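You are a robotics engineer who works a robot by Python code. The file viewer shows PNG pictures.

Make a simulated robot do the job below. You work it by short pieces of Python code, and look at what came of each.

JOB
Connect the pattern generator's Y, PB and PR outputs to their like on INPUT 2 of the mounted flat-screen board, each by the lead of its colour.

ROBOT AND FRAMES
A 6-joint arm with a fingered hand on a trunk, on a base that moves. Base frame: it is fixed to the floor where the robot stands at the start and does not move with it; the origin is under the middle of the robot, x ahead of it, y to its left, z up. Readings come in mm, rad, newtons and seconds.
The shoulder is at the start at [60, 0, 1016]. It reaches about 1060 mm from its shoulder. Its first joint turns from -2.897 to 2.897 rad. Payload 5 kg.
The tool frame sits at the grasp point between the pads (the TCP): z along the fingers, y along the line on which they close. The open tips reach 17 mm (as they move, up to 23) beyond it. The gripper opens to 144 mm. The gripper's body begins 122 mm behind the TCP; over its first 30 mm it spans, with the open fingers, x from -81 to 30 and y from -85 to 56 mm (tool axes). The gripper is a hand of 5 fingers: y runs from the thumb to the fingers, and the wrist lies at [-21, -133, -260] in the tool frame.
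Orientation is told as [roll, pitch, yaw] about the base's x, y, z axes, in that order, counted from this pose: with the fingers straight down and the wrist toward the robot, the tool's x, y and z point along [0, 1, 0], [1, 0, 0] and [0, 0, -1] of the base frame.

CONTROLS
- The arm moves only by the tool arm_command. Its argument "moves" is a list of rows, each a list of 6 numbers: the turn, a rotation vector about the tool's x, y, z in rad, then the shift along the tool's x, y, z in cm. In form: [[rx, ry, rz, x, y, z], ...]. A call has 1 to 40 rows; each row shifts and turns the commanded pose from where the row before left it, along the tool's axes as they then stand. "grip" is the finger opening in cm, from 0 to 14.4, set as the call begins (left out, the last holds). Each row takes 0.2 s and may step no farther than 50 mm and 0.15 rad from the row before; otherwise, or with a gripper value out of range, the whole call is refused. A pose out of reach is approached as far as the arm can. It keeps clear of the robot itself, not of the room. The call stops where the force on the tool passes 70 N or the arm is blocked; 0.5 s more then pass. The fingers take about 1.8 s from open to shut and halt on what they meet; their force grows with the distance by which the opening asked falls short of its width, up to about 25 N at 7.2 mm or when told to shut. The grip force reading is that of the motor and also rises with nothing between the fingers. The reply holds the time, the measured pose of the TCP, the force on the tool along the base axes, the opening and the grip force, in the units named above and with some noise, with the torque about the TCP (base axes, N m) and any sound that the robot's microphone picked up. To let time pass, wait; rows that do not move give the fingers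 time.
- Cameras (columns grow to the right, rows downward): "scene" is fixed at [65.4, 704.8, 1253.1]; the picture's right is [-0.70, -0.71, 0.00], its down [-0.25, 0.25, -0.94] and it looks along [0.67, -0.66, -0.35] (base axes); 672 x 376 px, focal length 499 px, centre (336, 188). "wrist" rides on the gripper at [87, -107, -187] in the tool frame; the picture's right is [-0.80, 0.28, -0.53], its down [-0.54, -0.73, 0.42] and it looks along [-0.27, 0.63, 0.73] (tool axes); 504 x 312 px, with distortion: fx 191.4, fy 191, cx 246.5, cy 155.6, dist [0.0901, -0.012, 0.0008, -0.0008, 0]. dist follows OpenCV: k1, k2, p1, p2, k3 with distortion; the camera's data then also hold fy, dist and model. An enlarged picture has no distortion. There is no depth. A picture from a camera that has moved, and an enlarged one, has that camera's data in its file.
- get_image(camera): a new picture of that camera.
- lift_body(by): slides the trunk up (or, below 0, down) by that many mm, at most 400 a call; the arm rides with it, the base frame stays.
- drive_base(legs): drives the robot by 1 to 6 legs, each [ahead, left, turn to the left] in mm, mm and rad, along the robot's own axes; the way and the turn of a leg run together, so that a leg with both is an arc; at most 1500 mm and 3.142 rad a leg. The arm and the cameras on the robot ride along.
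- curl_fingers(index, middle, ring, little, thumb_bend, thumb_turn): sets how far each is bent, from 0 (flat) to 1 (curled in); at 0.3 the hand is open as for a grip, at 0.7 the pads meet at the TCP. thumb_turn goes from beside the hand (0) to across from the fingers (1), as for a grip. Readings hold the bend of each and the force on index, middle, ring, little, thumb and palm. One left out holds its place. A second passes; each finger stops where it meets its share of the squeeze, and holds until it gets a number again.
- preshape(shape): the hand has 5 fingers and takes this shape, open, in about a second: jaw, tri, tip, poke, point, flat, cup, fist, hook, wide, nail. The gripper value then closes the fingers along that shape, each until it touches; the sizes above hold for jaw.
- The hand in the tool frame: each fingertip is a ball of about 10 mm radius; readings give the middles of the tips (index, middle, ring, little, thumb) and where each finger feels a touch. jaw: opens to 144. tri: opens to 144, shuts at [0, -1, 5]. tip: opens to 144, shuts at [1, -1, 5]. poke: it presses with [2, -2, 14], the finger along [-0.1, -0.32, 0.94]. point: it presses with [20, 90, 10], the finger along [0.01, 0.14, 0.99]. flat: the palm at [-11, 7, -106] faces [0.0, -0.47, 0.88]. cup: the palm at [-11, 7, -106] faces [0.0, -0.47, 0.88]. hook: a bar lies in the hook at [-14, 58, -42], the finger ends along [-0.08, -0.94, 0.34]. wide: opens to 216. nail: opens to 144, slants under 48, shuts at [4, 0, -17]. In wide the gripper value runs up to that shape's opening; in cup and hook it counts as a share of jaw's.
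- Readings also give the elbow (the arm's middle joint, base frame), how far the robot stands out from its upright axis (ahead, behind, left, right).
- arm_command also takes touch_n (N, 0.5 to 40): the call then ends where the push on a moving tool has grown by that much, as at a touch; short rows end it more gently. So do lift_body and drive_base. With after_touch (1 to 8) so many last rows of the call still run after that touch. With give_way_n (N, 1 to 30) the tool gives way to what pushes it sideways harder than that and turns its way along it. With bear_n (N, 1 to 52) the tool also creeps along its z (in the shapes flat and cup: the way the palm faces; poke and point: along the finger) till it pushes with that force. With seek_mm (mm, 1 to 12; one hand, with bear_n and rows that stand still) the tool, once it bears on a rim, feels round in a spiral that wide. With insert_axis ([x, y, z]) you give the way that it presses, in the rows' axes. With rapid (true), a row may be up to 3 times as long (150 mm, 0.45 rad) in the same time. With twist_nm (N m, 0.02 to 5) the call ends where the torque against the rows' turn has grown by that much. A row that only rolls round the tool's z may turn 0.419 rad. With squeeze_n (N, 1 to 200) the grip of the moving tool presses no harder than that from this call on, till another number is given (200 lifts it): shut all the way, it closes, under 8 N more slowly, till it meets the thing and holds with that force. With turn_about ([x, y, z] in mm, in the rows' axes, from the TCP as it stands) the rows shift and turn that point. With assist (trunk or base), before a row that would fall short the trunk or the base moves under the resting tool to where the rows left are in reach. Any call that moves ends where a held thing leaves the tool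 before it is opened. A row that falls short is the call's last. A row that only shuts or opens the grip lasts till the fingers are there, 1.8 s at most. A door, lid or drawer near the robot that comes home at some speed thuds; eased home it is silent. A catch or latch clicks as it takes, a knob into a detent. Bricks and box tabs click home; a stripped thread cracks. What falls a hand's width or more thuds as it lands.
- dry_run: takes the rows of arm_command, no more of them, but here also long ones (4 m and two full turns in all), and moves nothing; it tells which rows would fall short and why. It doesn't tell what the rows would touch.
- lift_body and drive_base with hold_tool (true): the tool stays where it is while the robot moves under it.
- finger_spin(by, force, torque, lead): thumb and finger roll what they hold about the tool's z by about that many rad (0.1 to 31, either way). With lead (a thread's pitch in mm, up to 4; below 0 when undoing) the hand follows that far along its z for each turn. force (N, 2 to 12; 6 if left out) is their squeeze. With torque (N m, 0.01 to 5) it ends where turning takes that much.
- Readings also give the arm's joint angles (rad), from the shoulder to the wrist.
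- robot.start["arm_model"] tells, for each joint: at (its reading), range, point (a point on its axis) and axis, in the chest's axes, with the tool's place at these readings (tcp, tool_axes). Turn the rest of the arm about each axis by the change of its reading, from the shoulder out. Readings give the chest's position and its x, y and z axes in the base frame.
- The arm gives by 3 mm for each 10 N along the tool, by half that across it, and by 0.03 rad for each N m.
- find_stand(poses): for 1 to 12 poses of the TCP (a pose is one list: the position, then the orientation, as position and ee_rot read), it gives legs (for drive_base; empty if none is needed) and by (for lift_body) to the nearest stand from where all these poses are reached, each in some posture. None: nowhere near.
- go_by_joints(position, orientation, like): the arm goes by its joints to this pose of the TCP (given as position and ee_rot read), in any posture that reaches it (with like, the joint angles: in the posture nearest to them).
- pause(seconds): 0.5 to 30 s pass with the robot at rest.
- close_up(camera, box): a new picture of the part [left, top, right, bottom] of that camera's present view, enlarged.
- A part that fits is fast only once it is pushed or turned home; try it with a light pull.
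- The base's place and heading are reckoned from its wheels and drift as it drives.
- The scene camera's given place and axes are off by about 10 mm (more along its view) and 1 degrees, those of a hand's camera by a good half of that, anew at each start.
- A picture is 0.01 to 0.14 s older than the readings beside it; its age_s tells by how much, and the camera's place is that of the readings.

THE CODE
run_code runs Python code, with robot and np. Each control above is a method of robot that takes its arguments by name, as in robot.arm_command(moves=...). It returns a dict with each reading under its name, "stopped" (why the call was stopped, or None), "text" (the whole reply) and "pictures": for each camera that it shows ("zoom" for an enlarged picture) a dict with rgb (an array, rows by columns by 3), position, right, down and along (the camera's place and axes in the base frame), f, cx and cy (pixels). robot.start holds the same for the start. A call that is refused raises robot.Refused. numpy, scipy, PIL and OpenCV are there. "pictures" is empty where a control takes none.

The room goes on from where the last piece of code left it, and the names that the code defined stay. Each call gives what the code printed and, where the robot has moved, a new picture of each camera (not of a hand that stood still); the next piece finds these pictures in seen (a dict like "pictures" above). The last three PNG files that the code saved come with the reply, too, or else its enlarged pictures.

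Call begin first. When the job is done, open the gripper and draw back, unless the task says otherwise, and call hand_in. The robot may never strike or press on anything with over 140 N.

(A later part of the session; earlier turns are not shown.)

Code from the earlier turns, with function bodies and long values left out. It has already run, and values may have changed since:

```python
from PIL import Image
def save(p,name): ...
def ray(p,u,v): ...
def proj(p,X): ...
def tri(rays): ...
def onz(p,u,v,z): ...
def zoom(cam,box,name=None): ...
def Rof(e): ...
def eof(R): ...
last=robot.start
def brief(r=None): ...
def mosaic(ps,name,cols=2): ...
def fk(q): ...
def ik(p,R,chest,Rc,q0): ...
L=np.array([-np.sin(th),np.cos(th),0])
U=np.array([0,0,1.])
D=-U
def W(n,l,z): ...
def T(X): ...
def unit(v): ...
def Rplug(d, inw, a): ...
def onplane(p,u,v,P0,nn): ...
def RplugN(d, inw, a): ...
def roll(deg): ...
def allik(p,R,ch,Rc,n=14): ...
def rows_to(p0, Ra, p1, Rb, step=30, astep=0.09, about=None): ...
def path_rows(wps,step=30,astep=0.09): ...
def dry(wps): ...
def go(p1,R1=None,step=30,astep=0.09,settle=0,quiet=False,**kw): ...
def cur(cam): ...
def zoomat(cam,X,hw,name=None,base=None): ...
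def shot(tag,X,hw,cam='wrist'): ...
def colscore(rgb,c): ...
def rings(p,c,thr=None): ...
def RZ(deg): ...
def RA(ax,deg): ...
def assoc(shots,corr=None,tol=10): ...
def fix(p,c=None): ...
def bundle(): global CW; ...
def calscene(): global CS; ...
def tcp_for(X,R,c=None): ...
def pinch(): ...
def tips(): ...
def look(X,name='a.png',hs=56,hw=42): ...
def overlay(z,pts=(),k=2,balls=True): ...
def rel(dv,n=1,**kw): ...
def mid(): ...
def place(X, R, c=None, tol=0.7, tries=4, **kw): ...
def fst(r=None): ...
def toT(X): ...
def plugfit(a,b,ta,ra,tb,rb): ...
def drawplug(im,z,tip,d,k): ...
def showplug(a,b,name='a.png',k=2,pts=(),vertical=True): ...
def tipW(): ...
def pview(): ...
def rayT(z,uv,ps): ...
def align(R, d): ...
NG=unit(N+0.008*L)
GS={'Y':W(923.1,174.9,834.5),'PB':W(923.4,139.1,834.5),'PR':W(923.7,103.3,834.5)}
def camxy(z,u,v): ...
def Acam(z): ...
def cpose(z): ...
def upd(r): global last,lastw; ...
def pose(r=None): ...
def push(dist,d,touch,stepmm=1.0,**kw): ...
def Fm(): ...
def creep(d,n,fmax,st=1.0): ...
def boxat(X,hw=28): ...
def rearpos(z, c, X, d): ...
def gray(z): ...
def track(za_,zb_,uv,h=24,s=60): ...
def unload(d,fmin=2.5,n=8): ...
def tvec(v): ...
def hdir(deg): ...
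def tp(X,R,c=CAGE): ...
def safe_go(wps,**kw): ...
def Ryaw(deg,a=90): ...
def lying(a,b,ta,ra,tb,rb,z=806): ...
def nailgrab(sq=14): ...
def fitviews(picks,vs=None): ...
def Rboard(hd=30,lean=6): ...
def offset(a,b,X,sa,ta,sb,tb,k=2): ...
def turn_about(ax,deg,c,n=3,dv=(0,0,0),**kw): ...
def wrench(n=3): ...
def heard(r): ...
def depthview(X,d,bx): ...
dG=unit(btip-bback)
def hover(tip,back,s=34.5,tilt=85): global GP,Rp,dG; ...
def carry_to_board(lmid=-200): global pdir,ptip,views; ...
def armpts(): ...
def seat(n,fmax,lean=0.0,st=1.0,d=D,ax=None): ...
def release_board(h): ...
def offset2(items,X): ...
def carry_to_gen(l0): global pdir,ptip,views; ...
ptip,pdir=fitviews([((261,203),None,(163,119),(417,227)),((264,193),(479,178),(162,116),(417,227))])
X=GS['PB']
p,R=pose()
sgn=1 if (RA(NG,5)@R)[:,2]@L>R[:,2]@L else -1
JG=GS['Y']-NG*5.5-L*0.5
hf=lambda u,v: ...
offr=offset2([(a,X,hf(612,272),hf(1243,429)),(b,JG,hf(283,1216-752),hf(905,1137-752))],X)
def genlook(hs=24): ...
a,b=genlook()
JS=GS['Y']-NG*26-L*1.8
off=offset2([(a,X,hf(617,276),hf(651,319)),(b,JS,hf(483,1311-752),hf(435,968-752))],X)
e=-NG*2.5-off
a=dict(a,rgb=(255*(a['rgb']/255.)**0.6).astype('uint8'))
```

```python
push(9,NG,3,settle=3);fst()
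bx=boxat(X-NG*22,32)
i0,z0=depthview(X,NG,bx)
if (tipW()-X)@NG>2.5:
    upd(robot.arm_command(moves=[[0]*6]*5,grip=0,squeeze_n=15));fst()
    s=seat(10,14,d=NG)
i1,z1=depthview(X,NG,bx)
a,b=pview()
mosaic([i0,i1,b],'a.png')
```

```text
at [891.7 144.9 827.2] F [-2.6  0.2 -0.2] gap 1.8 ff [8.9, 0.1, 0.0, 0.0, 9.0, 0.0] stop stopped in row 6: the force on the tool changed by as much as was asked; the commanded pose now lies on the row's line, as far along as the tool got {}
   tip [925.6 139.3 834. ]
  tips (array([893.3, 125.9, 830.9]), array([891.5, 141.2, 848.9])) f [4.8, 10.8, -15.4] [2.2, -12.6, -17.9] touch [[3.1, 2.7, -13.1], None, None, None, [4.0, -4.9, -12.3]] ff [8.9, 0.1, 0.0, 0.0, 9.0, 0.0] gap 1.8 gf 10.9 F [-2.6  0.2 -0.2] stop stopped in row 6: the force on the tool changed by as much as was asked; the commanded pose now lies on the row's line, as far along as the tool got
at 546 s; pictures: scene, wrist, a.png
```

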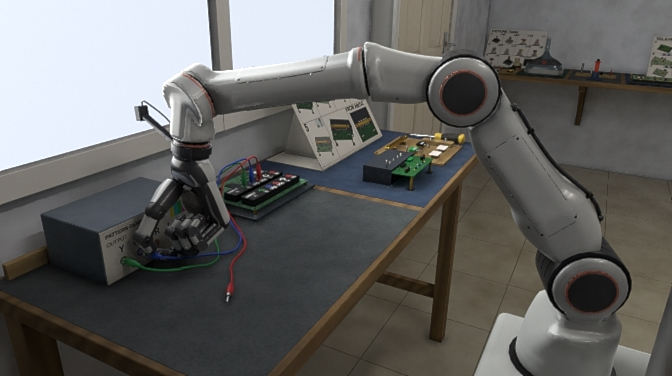

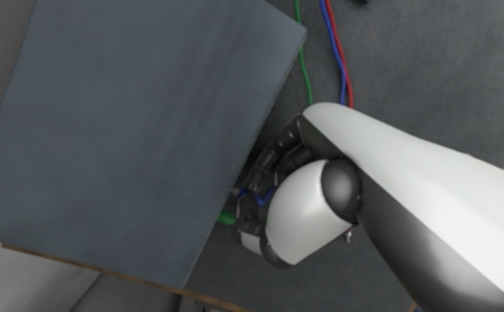

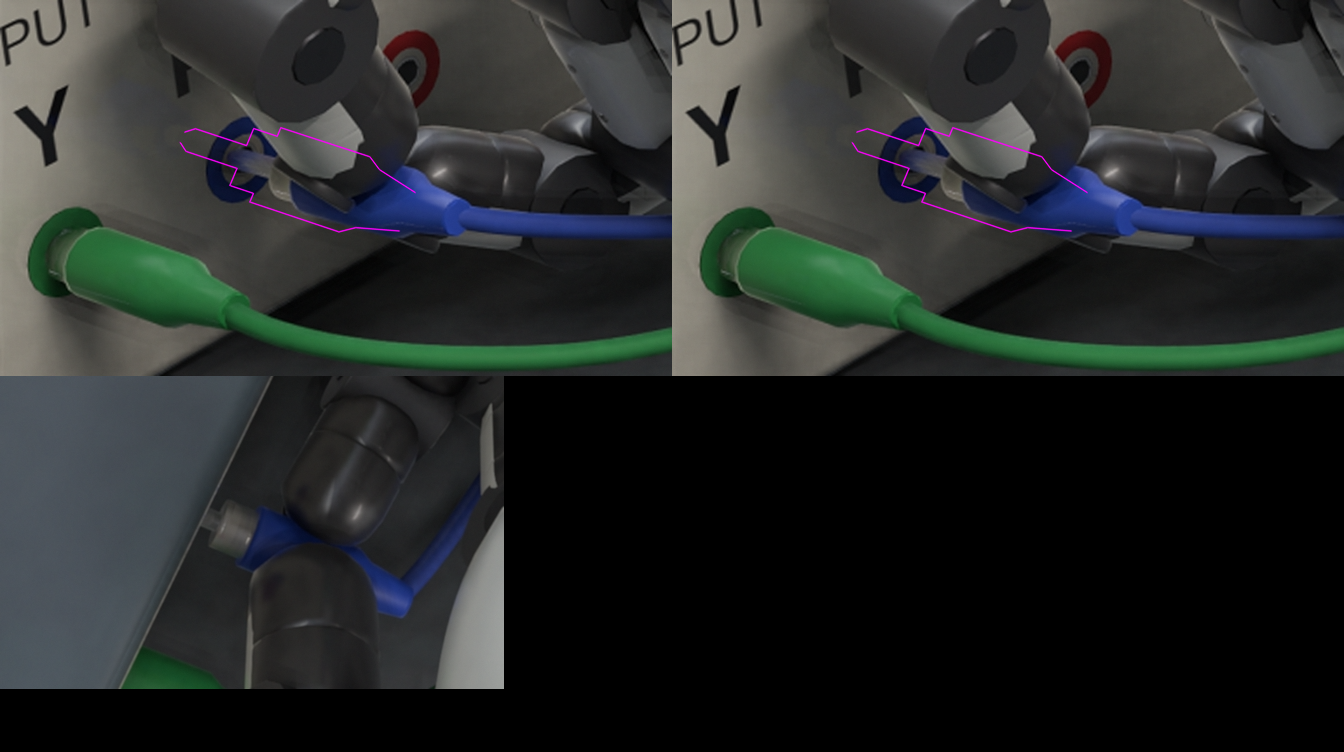

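```python
seat(3,5,d=NG+D*0.15)
upd(robot.arm_command(moves=[[0]*6]*5,grip=0,squeeze_n=15));fst()
s=seat(9,13,d=NG)
i1,z1=depthview(X,NG,bx)
a,b=pview()
mosaic([i1,b],'a.png')
```

```text
tip [926.2 137.9 835.2] F [-2.7  0.  -0. ] Tq 0.02 camz 1043.3 ff 9.1 8.4 x 5.4 3.4 tz -11.5 -12.1 gap 1.8  []
tip [928.  138.1 835.6] F [-0.6 -0.5 -0.4] Tq 0.03 camz 1043.7 ff 9.0 8.6 x 5.4 3.4 tz -12.1 -12.4 gap 1.8  []
tip [928.2 139.  835.5] F [-0.7 -0.7  0. ] Tq 0.04 camz 1043.6 ff 9.5 8.5 x 5.4 3.4 tz -12.4 -12.7 gap 1.8  []
  tips (array([896.4, 125.9, 833.8]), array([895.2, 140.8, 851.3])) f [5.4, 9.6, -16.1] [3.4, -13.2, -18.4] touch [[2.1, 2.9, -11.3], None, None, None, [0.6, -4.8, -11.1]] ff [13.2, 0.1, 0.0, 0.1, 12.1, 0.1] gap 1.5 gf 14.9 F [-0.4 -0.6  0.1] stop None
tip [928.1 139.  835.4] F [-0.1 -0.8 -0.1] Tq 0.06 camz 1043.5 ff 13.2 12.0 x 5.4 3.4 tz -11.2 -10.7 gap 1.5  []
tip [930.1 138.9 834.5] F [-2.9 -0.9 -0.2] Tq 0.06 camz 1042.5 ff 13.6 12.1 x 5.4 3.4 tz -11.0 -10.7 gap 1.5  []
tip [930.5 138.8 833.2] F [-3.2 -0.8  0.5] Tq 0.07 camz 1041.2 ff 13.3 12.4 x 5.4 2.9 tz -11.1 -11.4 gap 1.2  []
tip [932.2 140.2 834.6] F [-3.  -1.3  0.2] Tq 0.08 camz 1042.6 ff 13.9 12.2 x 5.4 2.9 tz -11.8 -11.3 gap 1.2  []
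tip [933.7 139.5 833.6] F [-4.1 -2.3 -0.5] Tq 0.08 camz 1041.6 ff 14.3 12.2 x 5.4 2.9 tz -12.6 -10.5 gap 1.3  []
tip [933.4 140.  834.1] F [-6.3 -2.6 -0.7] Tq 0.13 camz 1042.0 ff 14.5 12.2 x 5.4 2.9 tz -12.3 -11.0 gap 1.3  []
tip [935.7 137.7 834.1] F [-7.3 -2.7 -0.5] Tq 0.13 camz 1042.1 ff 15.1 12.8 x 5.4 2.9 tz -11.3 -11.5 gap 1.4  []
tip [935.6 139.2 834.3] F [-8.8 -2.3 -0.6] Tq 0.12 camz 1042.3 ff 15.3 12.7 x 5.4 2.9 tz -12.6 -10.6 gap 1.5  []
tip [935.9 139.6 834.2] F [-9.9 -2.9 -1.2] Tq 0.15 camz 1042.2 ff 15.9 12.6 x 5.4 2.9 tz -12.2 -11.2 gap 1.5  []
at 558 s; pictures: scene, wrist, a.png
```

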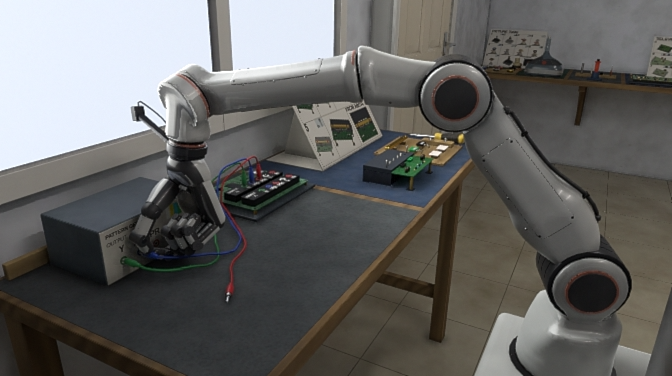

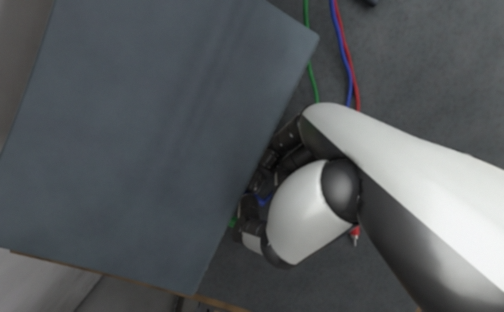

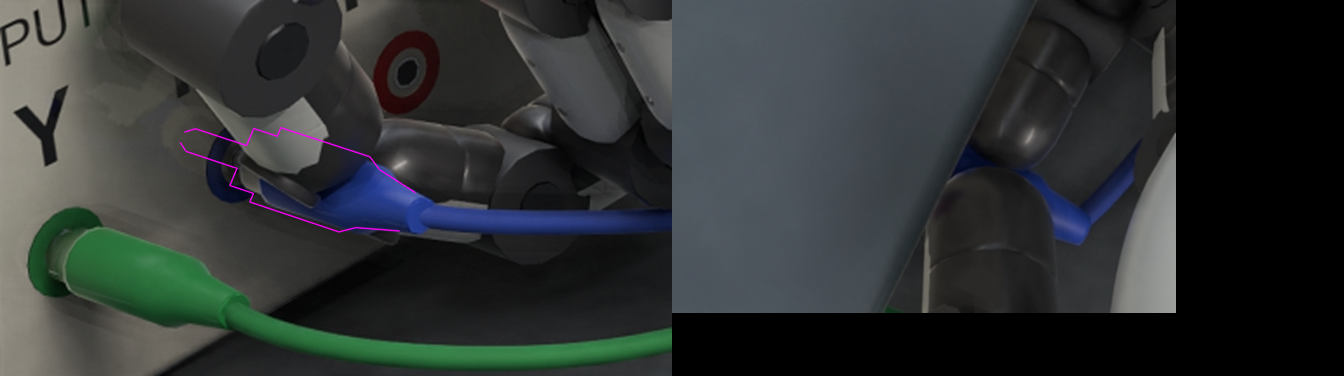

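```python
s=seat(2,16,d=NG-L*0.5)
if not s: s=seat(9,16,d=NG)
i1,z1=depthview(X,NG,bx)
a,b=pview()
mosaic([i1,b],'a.png')
```

```text
tip [937.3 139.9 833. ] F [-10.5  -2.7  -1.2] Tq 0.15 camz 1041.0 ff 15.5 12.4 x 4.6 2.9 tz -12.0 -11.1 gap 1.5  []
tip [937.8 139.9 833.2] F [-10.7  -2.1  -0.5] Tq 0.15 camz 1041.2 ff 15.0 12.7 x 4.8 2.9 tz -11.0 -10.9 gap 1.2  []
tip [937.8 139.6 833. ] F [-10.7  -1.8   0.4] Tq 0.1 camz 1041.0 ff 14.8 13.2 x 4.8 2.9 tz -11.0 -10.8 gap 1.2  []
tip [938.3 139.7 832.7] F [-10.9  -2.1  -0.2] Tq 0.14 camz 1040.6 ff 15.2 13.4 x 4.8 2.9 tz -10.8 -10.1 gap 1.2  []
tip [939.  138.8 834. ] F [-10.9  -2.4  -0.3] Tq 0.15 camz 1041.9 ff 15.2 12.8 x 4.8 2.9 tz -10.7 -10.1 gap 1.2  []
tip [940.6 139.2 833.1] F [-10.3  -2.4  -1. ] Tq 0.17 camz 1041.0 ff 15.4 12.5 x 4.8 4.5 tz -11.5 -9.2 gap 1.5  []
tip [942.4 139.8 834.2] F [-10.2  -1.8  -0.6] Tq 0.15 camz 1042.2 ff 15.2 13.0 x 4.8 4.5 tz -12.0 -8.9 gap 1.5  []
tip [943.1 139.7 833.7] F [-9.9 -3.5 -0.6] Tq 0.16 camz 1041.6 ff 16.9 13.1 x 4.8 4.2 tz -10.8 -7.6 gap 1.8  []
tip [945.5 139.8 832.7] F [-9.  -2.4 -0.7] Tq 0.15 camz 1040.7 ff 16.2 13.7 x 4.8 4.2 tz -10.3 -8.5 gap 1.8  ['heard: snap']
at 567 s; pictures: scene, wrist, a.png
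```

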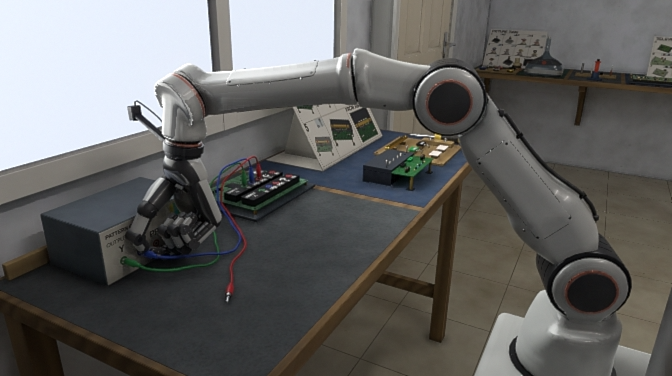

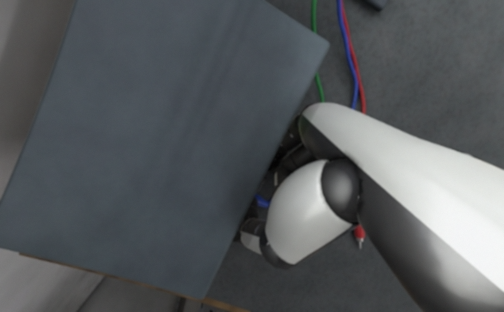

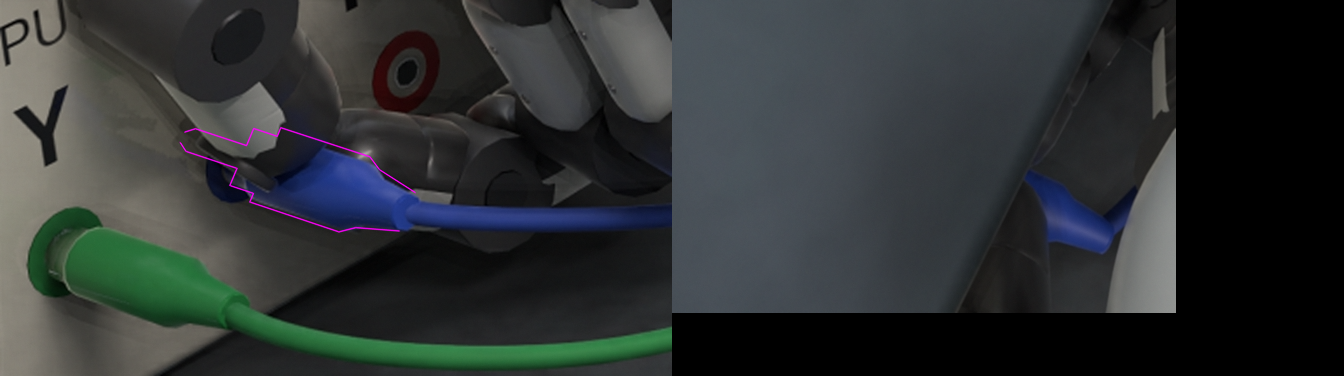

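```python
def release_gen():
    rel(-NG*2,n=2,settle=2)
    upd(robot.arm_command(moves=[[0]*6]*3,grip=0,squeeze_n=5))
    upd(robot.arm_command(moves=[[0]*6]*6,grip=2.4,squeeze_n=200));fst()
    R=pose()[1]
    rel(-NG*6-R[:,2]*2,n=3,touch_n=4)
    rel(-NG*10-R[:,2]*22,n=6,touch_n=4)
    rel(-NG*25+U*45,n=4,touch_n=6)
    rel(-NG*25+U*20,n=2,settle=2)
release_gen()
a,b=look(X-NG*20,hs=40,hw=50)
i1,z1=depthview(X,NG,bx);mosaic([i1,b],'b.png')
ok=safe_go([(W(770,90,920),Ryaw(60,85)),(W(760,65,885),Ryaw(120,85))],step=20,astep=0.08)
upd(robot.pause(seconds=0.5))
a,b=look(W(736,127,805),hs=36,hw=45)
```

```text
at [911.3 145.3 826.3] F [-2.  -1.3 -0.8] gap 1.8 ff [15.8, 0.0, 0.0, 0.0, 13.9, 0.0] stop None {}
  tips (array([909.9, 117.2, 823.7]), array([911.5, 149. , 857.2])) f [3.3, 23.3, -16.4] [2.9, -22.9, -18.0] touch None ff [0.0, 0.0, 0.0, 0.0, 0.0, 0.0] gap 24.8 gf 0.2 F [-0.5 -0.6 -0. ] stop None
at [904.4 145.1 830.1] F [ 0.2 -0.6  0.1] gap 24.8 ff [0.0, 0.0, 0.0, 0.0, 0.0, 0.0] stop None {}
at [890.9 128.6 845.4] F [ 0.   0.  -0.9] gap 24.8 ff [0.1, 0.0, 0.1, 0.0, 0.1, 0.0] stop None {}
at [867.3 126.9 890.2] F [-0.1 -0.3 -0.3] gap 24.8 ff [0.0, 0.0, 0.0, 0.0, 0.1, 0.0] stop None {}
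at [841.4 126.6 908.6] F [-1.  -0.3  0.7] gap 24.8 ff [0.1, 0.0, 0.0, 0.1, 0.0, 0.1] stop None {}
at [769.6  92.  921.2] err 2.4 aerr 0.005 F [-0.3  0.1 -0.6] gap 24.8 q [-0.58  0.05  1.68 -0.97  1.3   0.97] stop None
at [759.4  64.8 884.3] err 1.0 aerr 0.005 F [0.8 0.7 0.4] gap 24.8 q [-0.22 -0.03  1.85  0.15  0.86 -0.7 ] stop None
at 584 s; pictures: scene, wrist, b.png, a.png
```

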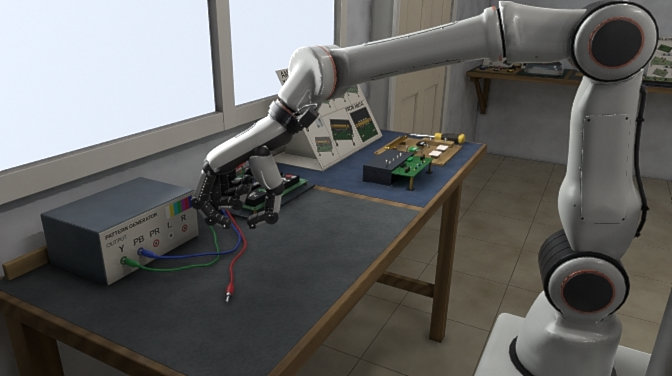

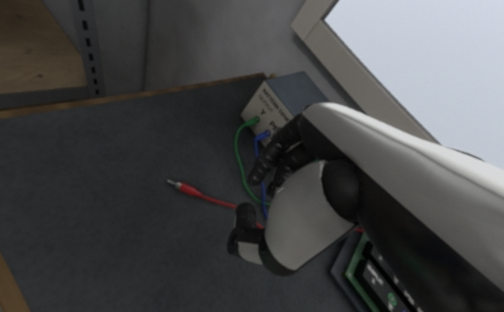

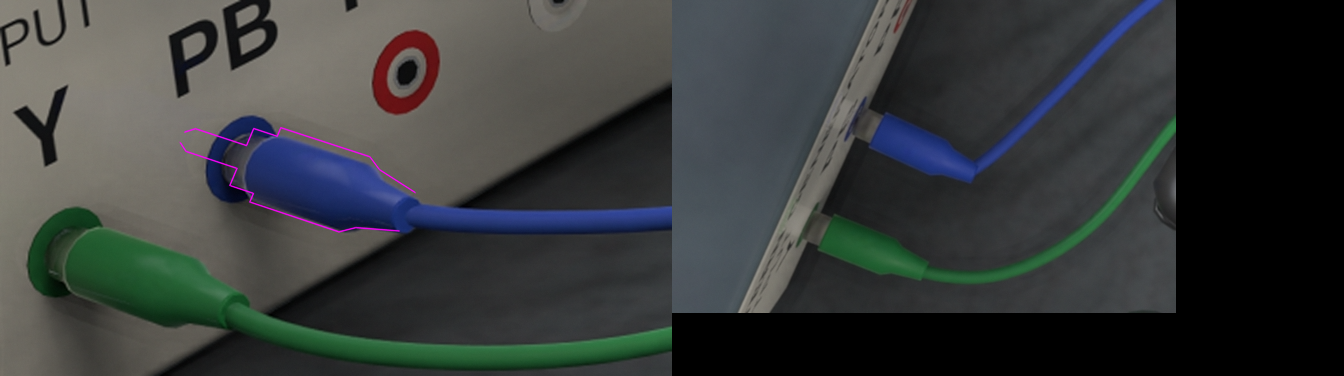

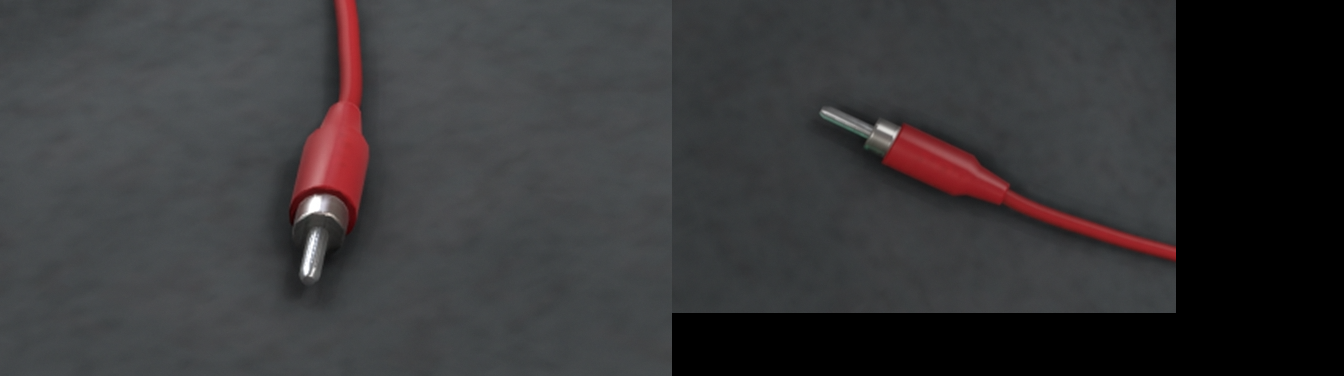

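```python
rtip,rback=lying(a,b,(309,279),(347,108),(149,112),(334,194),z=805)
hover(rtip,rback,s=35,tilt=80);print(last['joint angles'])
```

```text
tri [722.  150.1 804.2] [0.79, 0.79] [749.9 106.6 805.7] [0.39, 0.39] wrist [721.  149.4 805. ] [749.8 106.5 805. ] len 51.7 scene [722.1 151.  805. ] [751.1 105.8 805. ]
every row is in reach
at [740.1 122.5 826.7] err 2.5 aerr 0.004 F [-0.3  0.6 -0.2] gap 24.8 q [-0.3   0.04  1.94  0.35  0.74 -0.78] stop None
placed [739.8 120.9 818.4] err [ 0.6 -0.4  0.6] aerr 0.004 F [ 0.   0.4 -0.2] q [-0.3   0.06  1.98  0.41  0.68 -0.82]
[-0.297, 0.063, 0.0, 1.979, 0.414, 0.675, -0.819]
at 588 s; pictures: scene, wrist, a.png
```

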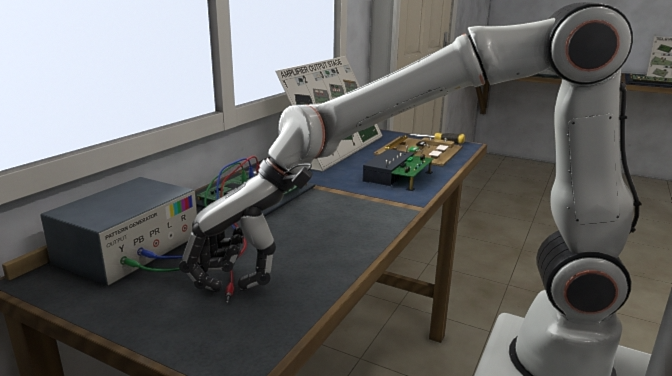

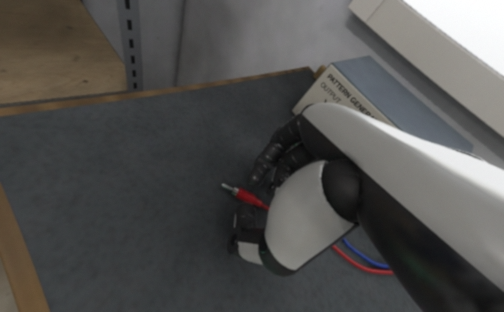

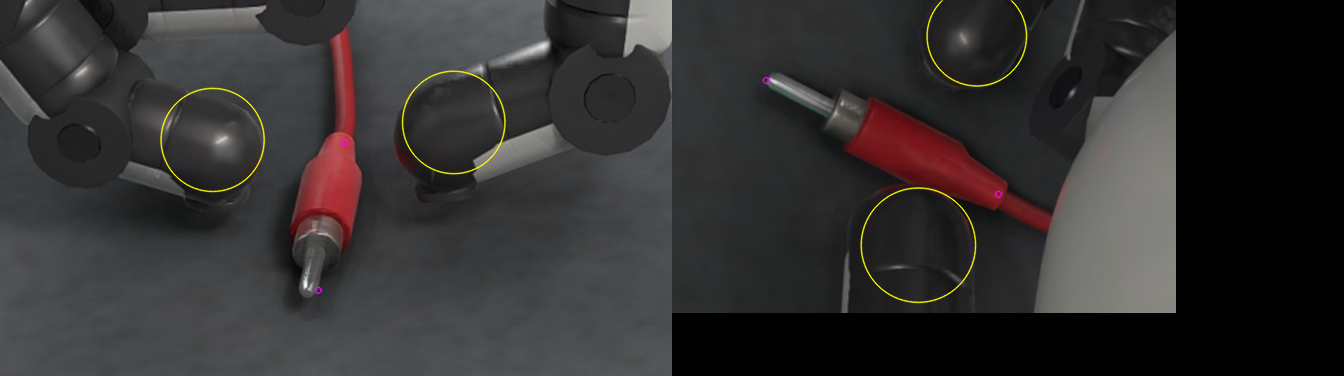

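```python
rel(-dG*1.5,n=1,settle=2)
print(nailgrab(11))
```

```text
at [740.7 119.8 801.2] F [ 0.4 -0.1 -0.1] gap 24.8 ff [0.0, 0.0, 0.0, 0.0, 0.0, 0.1] stop None {}
at [740.2 119.5 798.1] F [-0.3 -0.6  0. ] gap 24.8 ff [0.0, 0.0, 0.1, 0.0, 0.0, 0.0] stop None {}
  tips (array([759.5, 131.6, 809.7]), array([721.4, 105.5, 811.2])) f [3.3, 23.3, -16.4] [2.9, -22.9, -18.0] touch [[-3.3, 15.6, -8.0], None, None, None, [-1.4, -15.5, -7.1]] ff [0.9, 0.0, 0.0, 0.0, 2.6, 0.0] gap 24.9 gf 0.3 F [-0.1 -0.2  0.8] stop None
  tips (array([748.1, 126.8, 809.2]), array([726.3, 110. , 811.3])) f [5.1, 11.2, -16.1] [3.5, -16.2, -18.5] touch [[4.4, 3.4, -13.5], None, None, None, [1.6, -7.4, -14.1]] ff [3.3, 0.1, 0.1, 0.0, 3.9, 0.0] gap 6.3 gf 5.2 F [0.2 0.2 2.6] stop None
at [740.5 119.6 802.9] F [-0.1  0.2  0.1] gap 1.9 ff [2.9, 0.0, 0.0, 0.1, 2.8, 0.1] stop None {}
  tips (array([747.3, 126.9, 818.3]), array([728.2, 111.3, 820.2])) f [4.9, 9.7, -14.8] [2.9, -14.8, -17.1] touch [[4.3, 2.5, -12.1], None, None, None, [4.2, -6.0, -11.6]] ff [2.9, 0.0, 0.0, 0.1, 2.8, 0.1] gap 1.9 gf 3.3 F [-0.1  0.2  0.1] stop None
  tips (array([747.2, 127. , 818.2]), array([727.6, 111.7, 821.5])) f [4.9, 9.7, -14.8] [3.6, -15.1, -18.4] touch [[1.8, 1.3, -9.9], None, None, None, [1.9, -5.2, -10.8]] ff [4.1, 0.0, 0.0, 0.1, 4.4, 0.0] gap 2.1 gf 5.1 F [-0.  -0.3 -0.2] stop None
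True
at 597 s; pictures: scene, wrist, a.png
```

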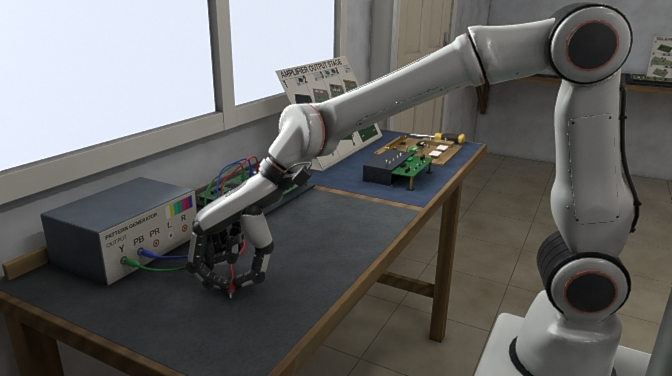

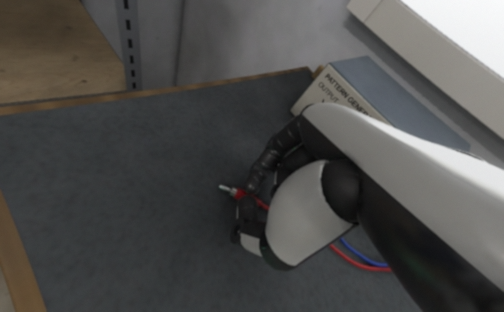

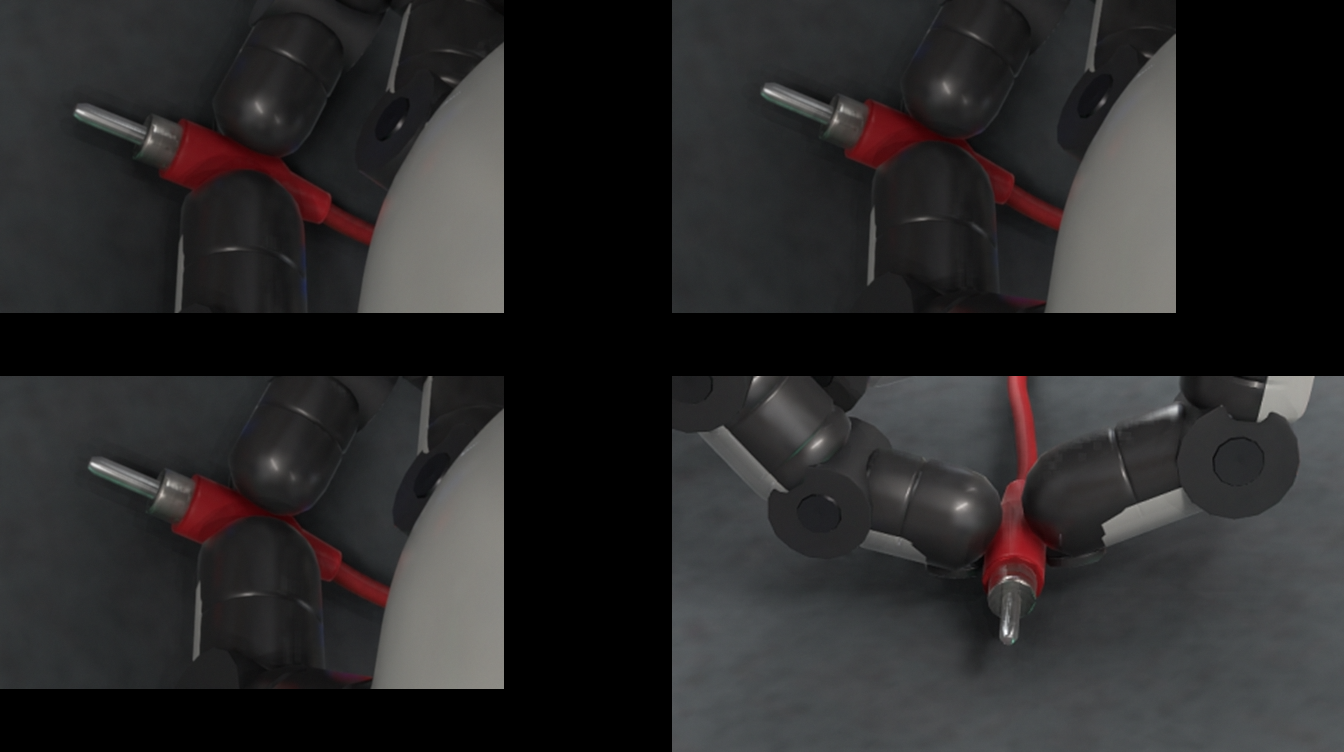

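```python
carry_to_gen(95)
```

```text
at [748.2  94.  847.5] err 0.8 aerr 0.002 F [-0.   0.5 -0.7] gap 2.1 q [-0.23  0.02  1.9   0.33  0.82 -0.84] stop None
at [801.8  79.2 864.8] err 1.4 aerr 0.006 F [ 0.2 -0.1  0.1] gap 1.1 q [-0.52  0.1   1.77 -0.94  1.09  1.2 ] stop None
at [838.2  77.8 862. ] err 1.6 aerr 0.008 F [-0.1  0.2 -0.3] gap 1.1 q [-0.55  0.29  1.53 -1.08  1.4   1.39] stop None
  tips (array([845.7,  71.1, 877.4]), array([830.6,  89.9, 880.3])) f [4.9, 9.7, -14.8] [3.9, -14.4, -17.8] touch [[2.8, 1.6, -10.2], None, None, None, [2.2, -5.8, -10.0]] ff [5.2, 0.0, 0.1, 0.0, 5.4, 0.0] gap 1.1 gf 4.9 F [-0.1  0.2 -0.3] stop None
at 605 s; pictures: scene, wrist, a.png
```

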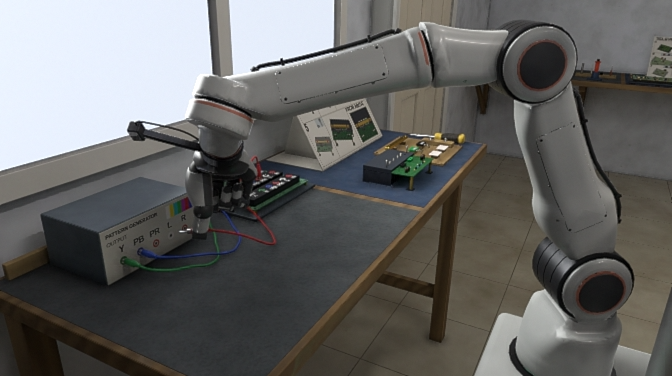

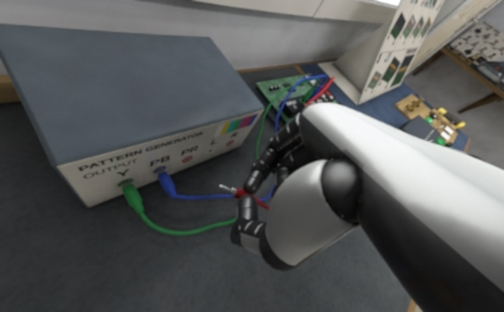

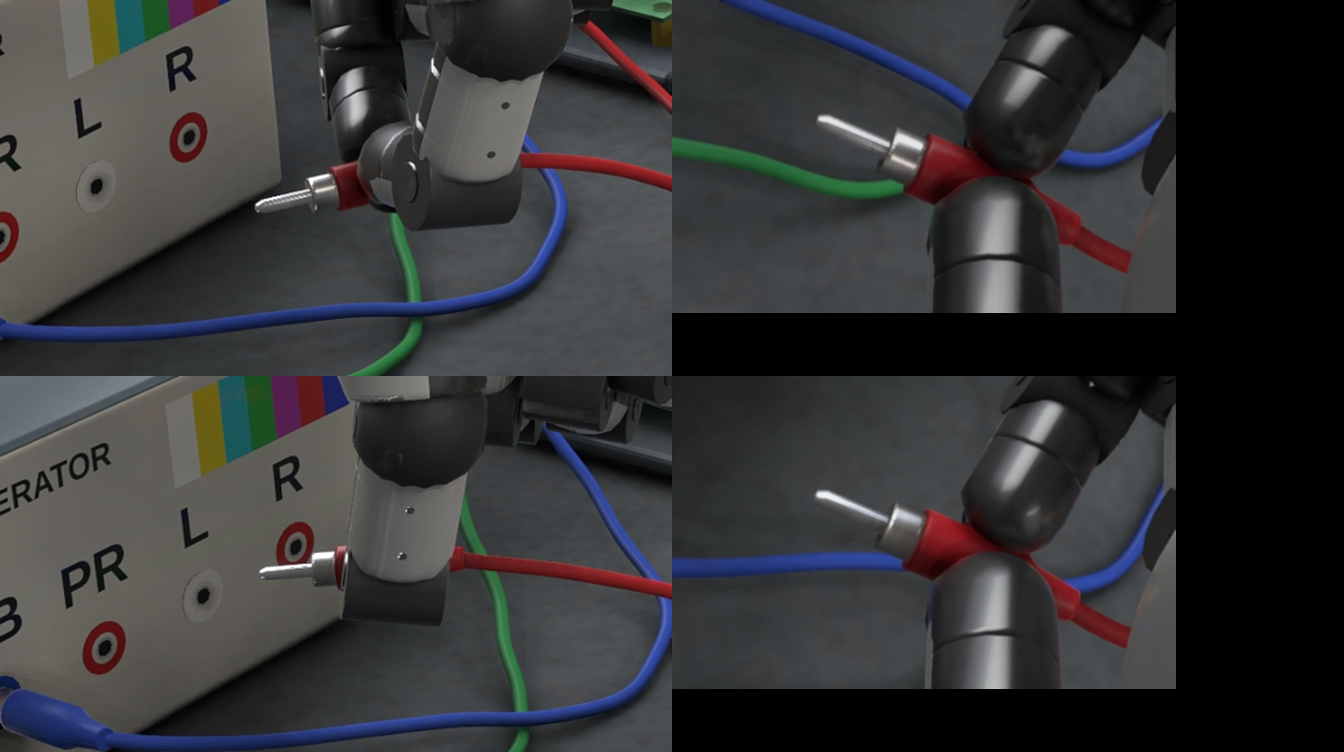

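```python
ptip,pdir=fitviews([((256,208),None,(147,120),(405,231)),((260,197),(464,182),(145,118),(404,229))])
print(ptip,pdir,np.degrees(np.arcsin(pdir[2])))
X=GS['PR']
Ri=align(Rplug(NG,roll(44),90),NG)
t=dry([(X-NG*30+U*28-Ri@ptip,Ri),(X-NG*12-Ri@ptip,Ri),(X+NG*22-Ri@ptip,Ri)])['text'].split('\n')[0];print(t)
def genlook(hs=24,back=14):
    a,b=look(X-NG*back+L*8,hs=hs,hw=50)
    a=dict(a,rgb=(255*(a['rgb']/255.)**0.6).astype('uint8'));b=dict(b,rgb=(255*(b['rgb']/255.)**0.7).astype('uint8'))
    mosaic([overlay(a,[],2,False),overlay(b,[],2,False)],'a.png',1);return a,b
if t.startswith('every'):
    go(X-NG*30+U*30-Ri@ptip,Ri,step=12,astep=0.06)
    go(X-NG*14+U*12-Ri@ptip,Ri,step=8,touch_n=4)
    place(X-NG*12,Ri,c=ptip,step=4,tol=1,tries=1,touch_n=4)
    upd(robot.pause(seconds=0.5));fst()
    a,b=genlook(30,18)
```

```text
tip [37.3 -4.4 -2.5] 0.18 
tip [36.6 -3.1 -1.2] 0.71 rear [-14.4  -0.9 -11.4] 0.28 dir [ 0.98  -0.043  0.196] 52.0
[36.928 -3.76  -1.833] [ 0.982 -0.055  0.183] 10.536634947508325
every row is in reach
at [857.8 106.9 857.7] err 0.8 aerr 0.008 F [-0.3 -0.1 -0.2] gap 1.9 q [-0.29  0.38  1.37 -0.35  1.48  1.57] stop None
at [874.2 106.3 838.5] err 1.6 aerr 0.009 F [-0.3 -0.3  0.1] gap 1.9 q [-0.28  0.43  1.34 -0.34  1.45  1.57] stop None
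placed [912.  103.9 834.3] err [-0.3 -0.7  0.2] aerr 0.006 F [-0.1  0.5 -0.5] q [-0.28  0.44  1.35 -0.33  1.42  1.58]
  tips (array([877.5,  90.6, 831.1]), array([877.1, 106. , 849.9])) f [4.9, 9.7, -14.8] [3.9, -14.4, -17.8] touch [[2.7, 2.5, -11.5], None, None, None, [2.1, -7.4, -9.6]] ff [5.2, 0.1, 0.0, 0.0, 5.1, 0.0] gap 1.9 gf 4.9 F [0.3 0.  0. ] stop None
at 612 s; pictures: scene, wrist, a.png
```

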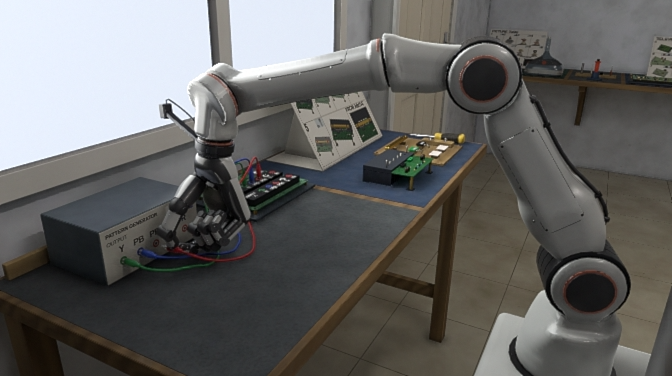

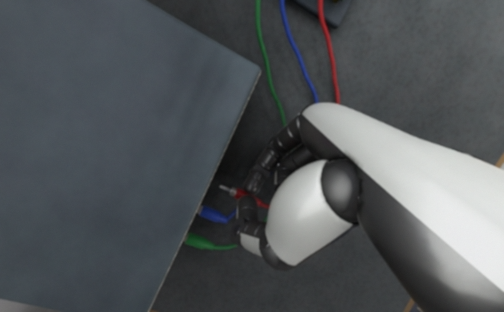

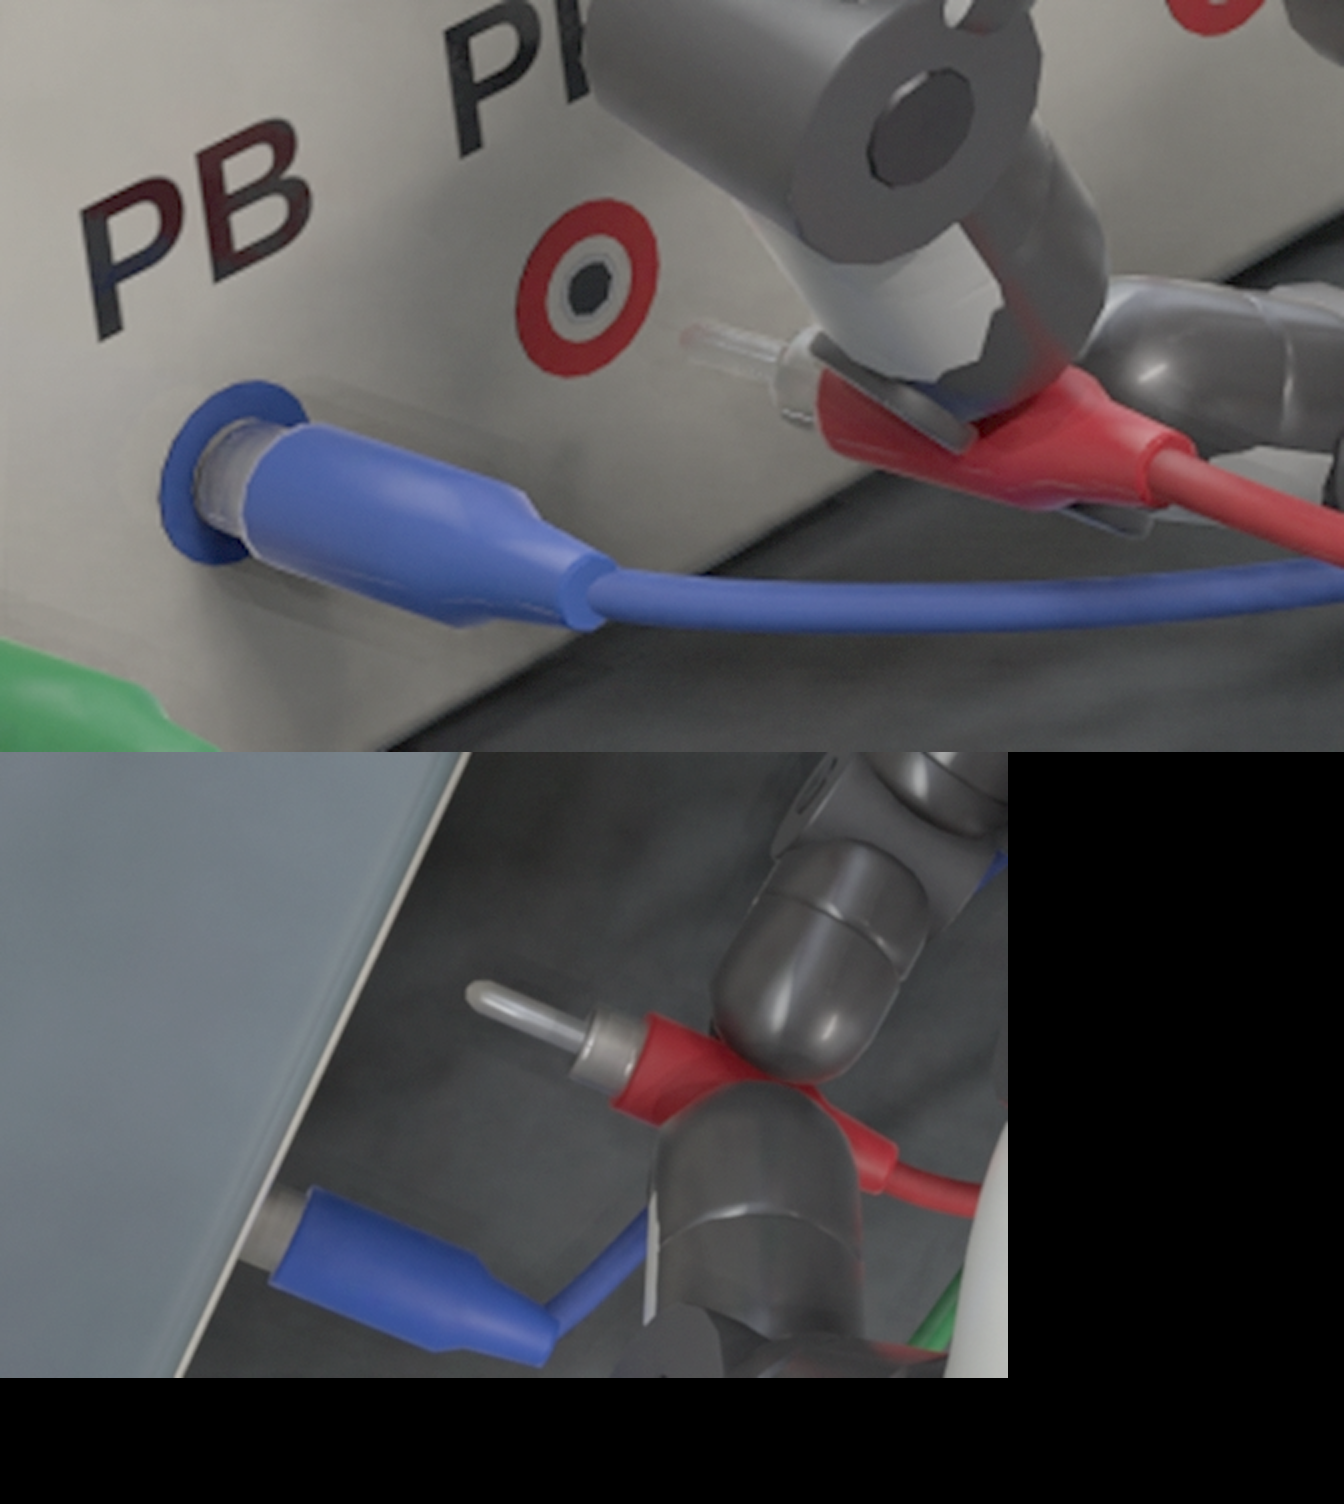

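```python
JG=GS['PB']-NG*5.5
off=offset2([(a,X,hf(589,289),hf(682,336)),(b,JG,hf(291,1234-752),hf(467,990-752))],X)
offr=offset2([(a,X,hf(589,289),hf(1170,468)),(b,JG,hf(291,1234-752),hf(889,1171-752))],X)
print('dir',T(unit(off-offr)),np.linalg.norm(off-offr))
rel(-NG*3.5-off+U*0.5,n=5,settle=4,touch_n=3)
a,b=genlook()
```

```text
tip - socket [-11.88   1.92  -0.26] [0.31, 0.31] by readings [-11.7   0.6  -0.1]
tip - socket [-64.33   1.32   1.67] [0.16, 0.16] by readings [-11.7   0.6  -0.1]
dir [ 0.999  0.011 -0.037] 52.485979933656324
at [884.1 106.5 827.5] F [-0.1  0.1 -0.1] gap 1.9 ff [5.0, 0.1, 0.1, 0.0, 5.1, 0.1] stop None {}
at 614 s; pictures: scene, wrist, a.png
```

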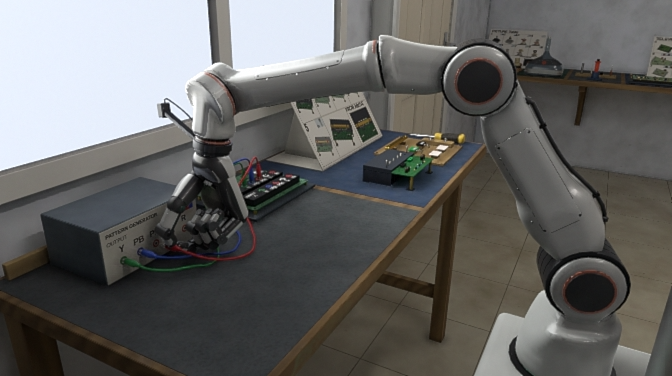

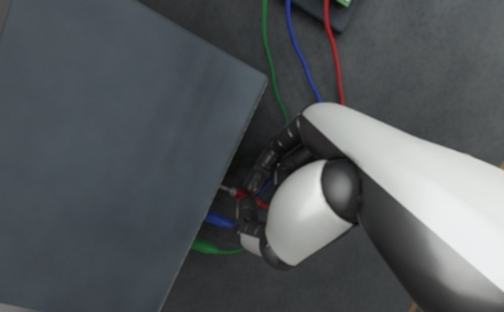

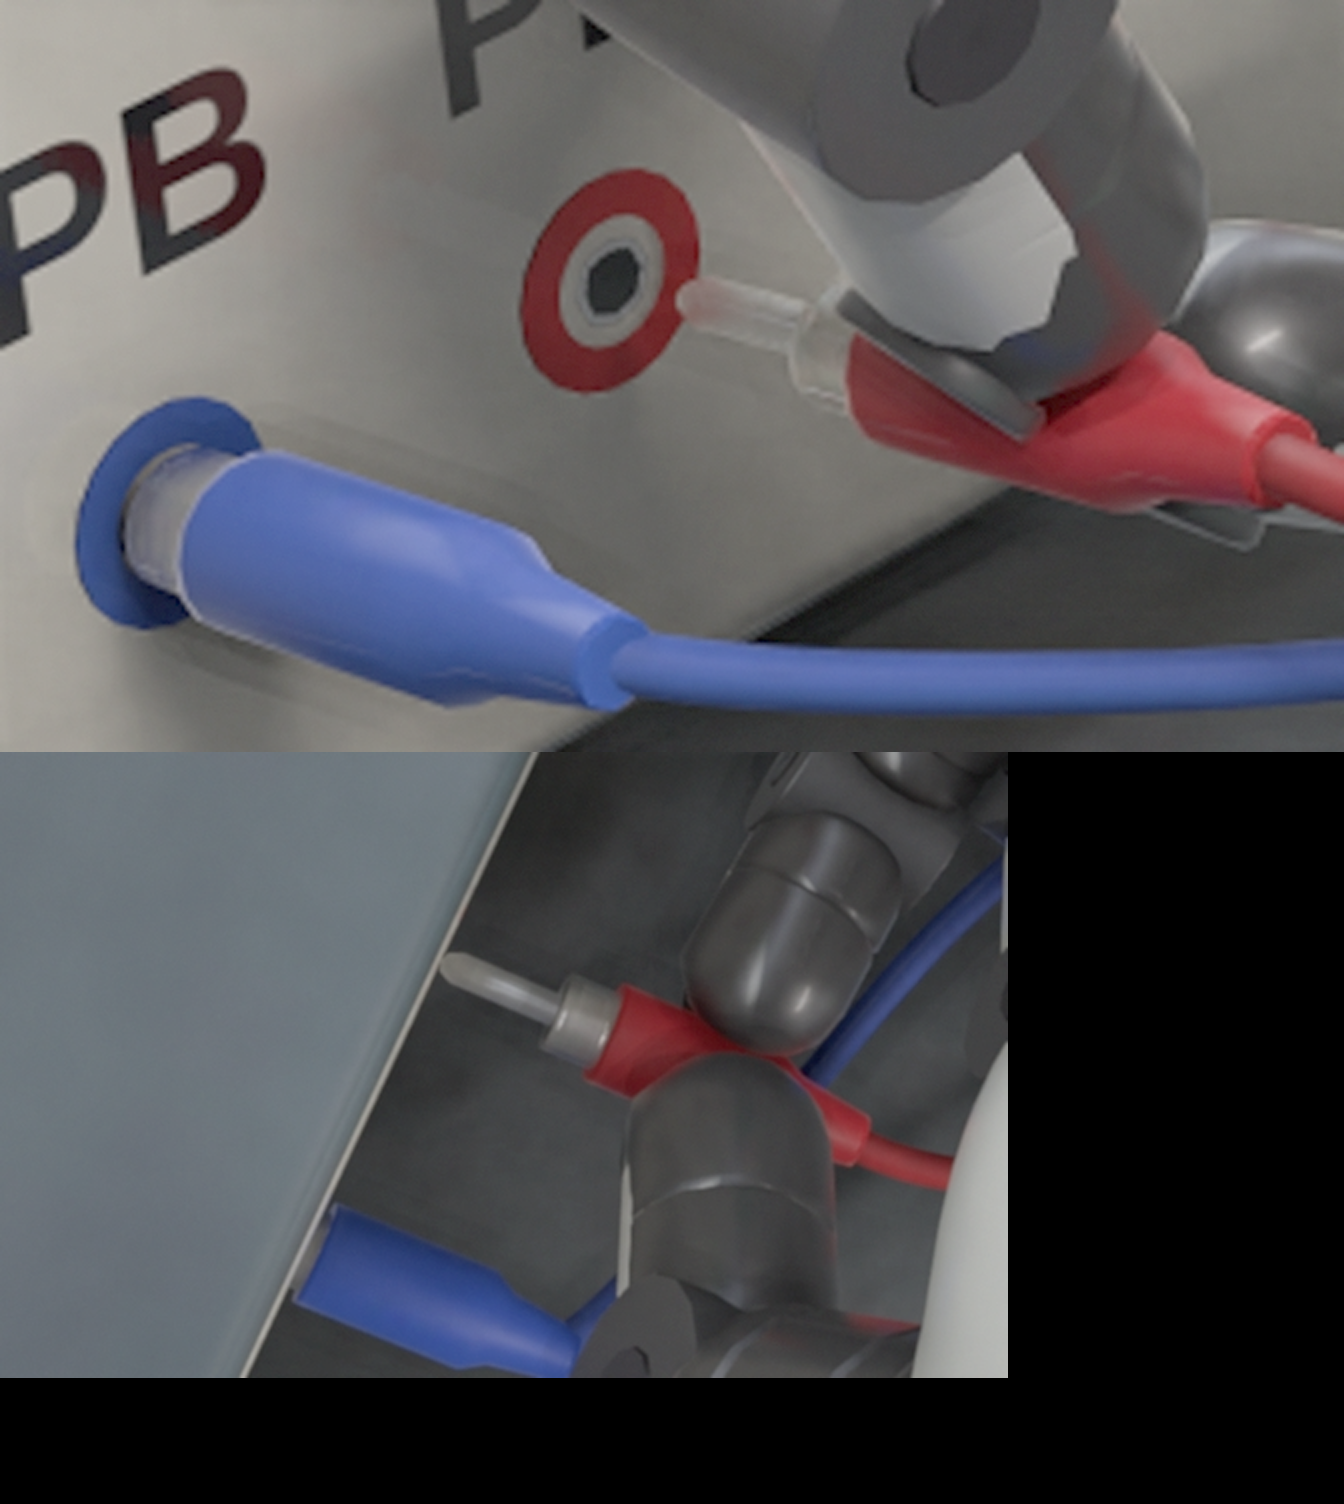

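```python
off=offset2([(a,X,hf(613,281),hf(679,299)),(b,JG,hf(315,1252-752),hf(440,963-752))],X)
e=-NG*2-off
rel(e,n=3,settle=4,touch_n=3)
a=fix(zoomat('scene',X,16,base=fix(cur('scene'))));a=dict(a,rgb=(255*(a['rgb']/255.)**0.6).astype('uint8'))
i0=overlay(a,[X,X-NG*2],1,False)
push(8,NG,3,settle=3);fst()
bx=boxat(X-NG*22,32)
i1,z1=depthview(X,NG,bx)
mosaic([i0,i1],'a.png')
```

```text
tip - socket [-4.56 -0.79 -0.47] [0.29, 0.29] by readings [-3.5 -1.4  0.6]
at [886.  107.5 827.4] F [ 0.1  0.2 -0.2] gap 1.9 ff [5.2, 0.0, 0.0, 0.0, 5.1, 0.0] stop None {}
at [893.8 109.  828.5] F [-2.4 -1.1 -0.5] gap 0.9 ff [10.4, 0.0, 0.1, 0.0, 9.4, 0.0] stop None {}
   tip [929.9 104.4 836.1]
  tips (array([895.3,  91.2, 832.7]), array([894.2, 105.5, 851. ])) f [4.9, 9.7, -14.8] [3.3, -13.2, -18.3] touch [[0.8, 2.9, -8.8], None, None, None, [-0.8, -5.7, -8.3]] ff [10.4, 0.0, 0.1, 0.0, 9.4, 0.0] gap 0.9 gf 11.2 F [-2.4 -1.1 -0.5] stop None
at 619 s; pictures: scene, wrist, a.png
```

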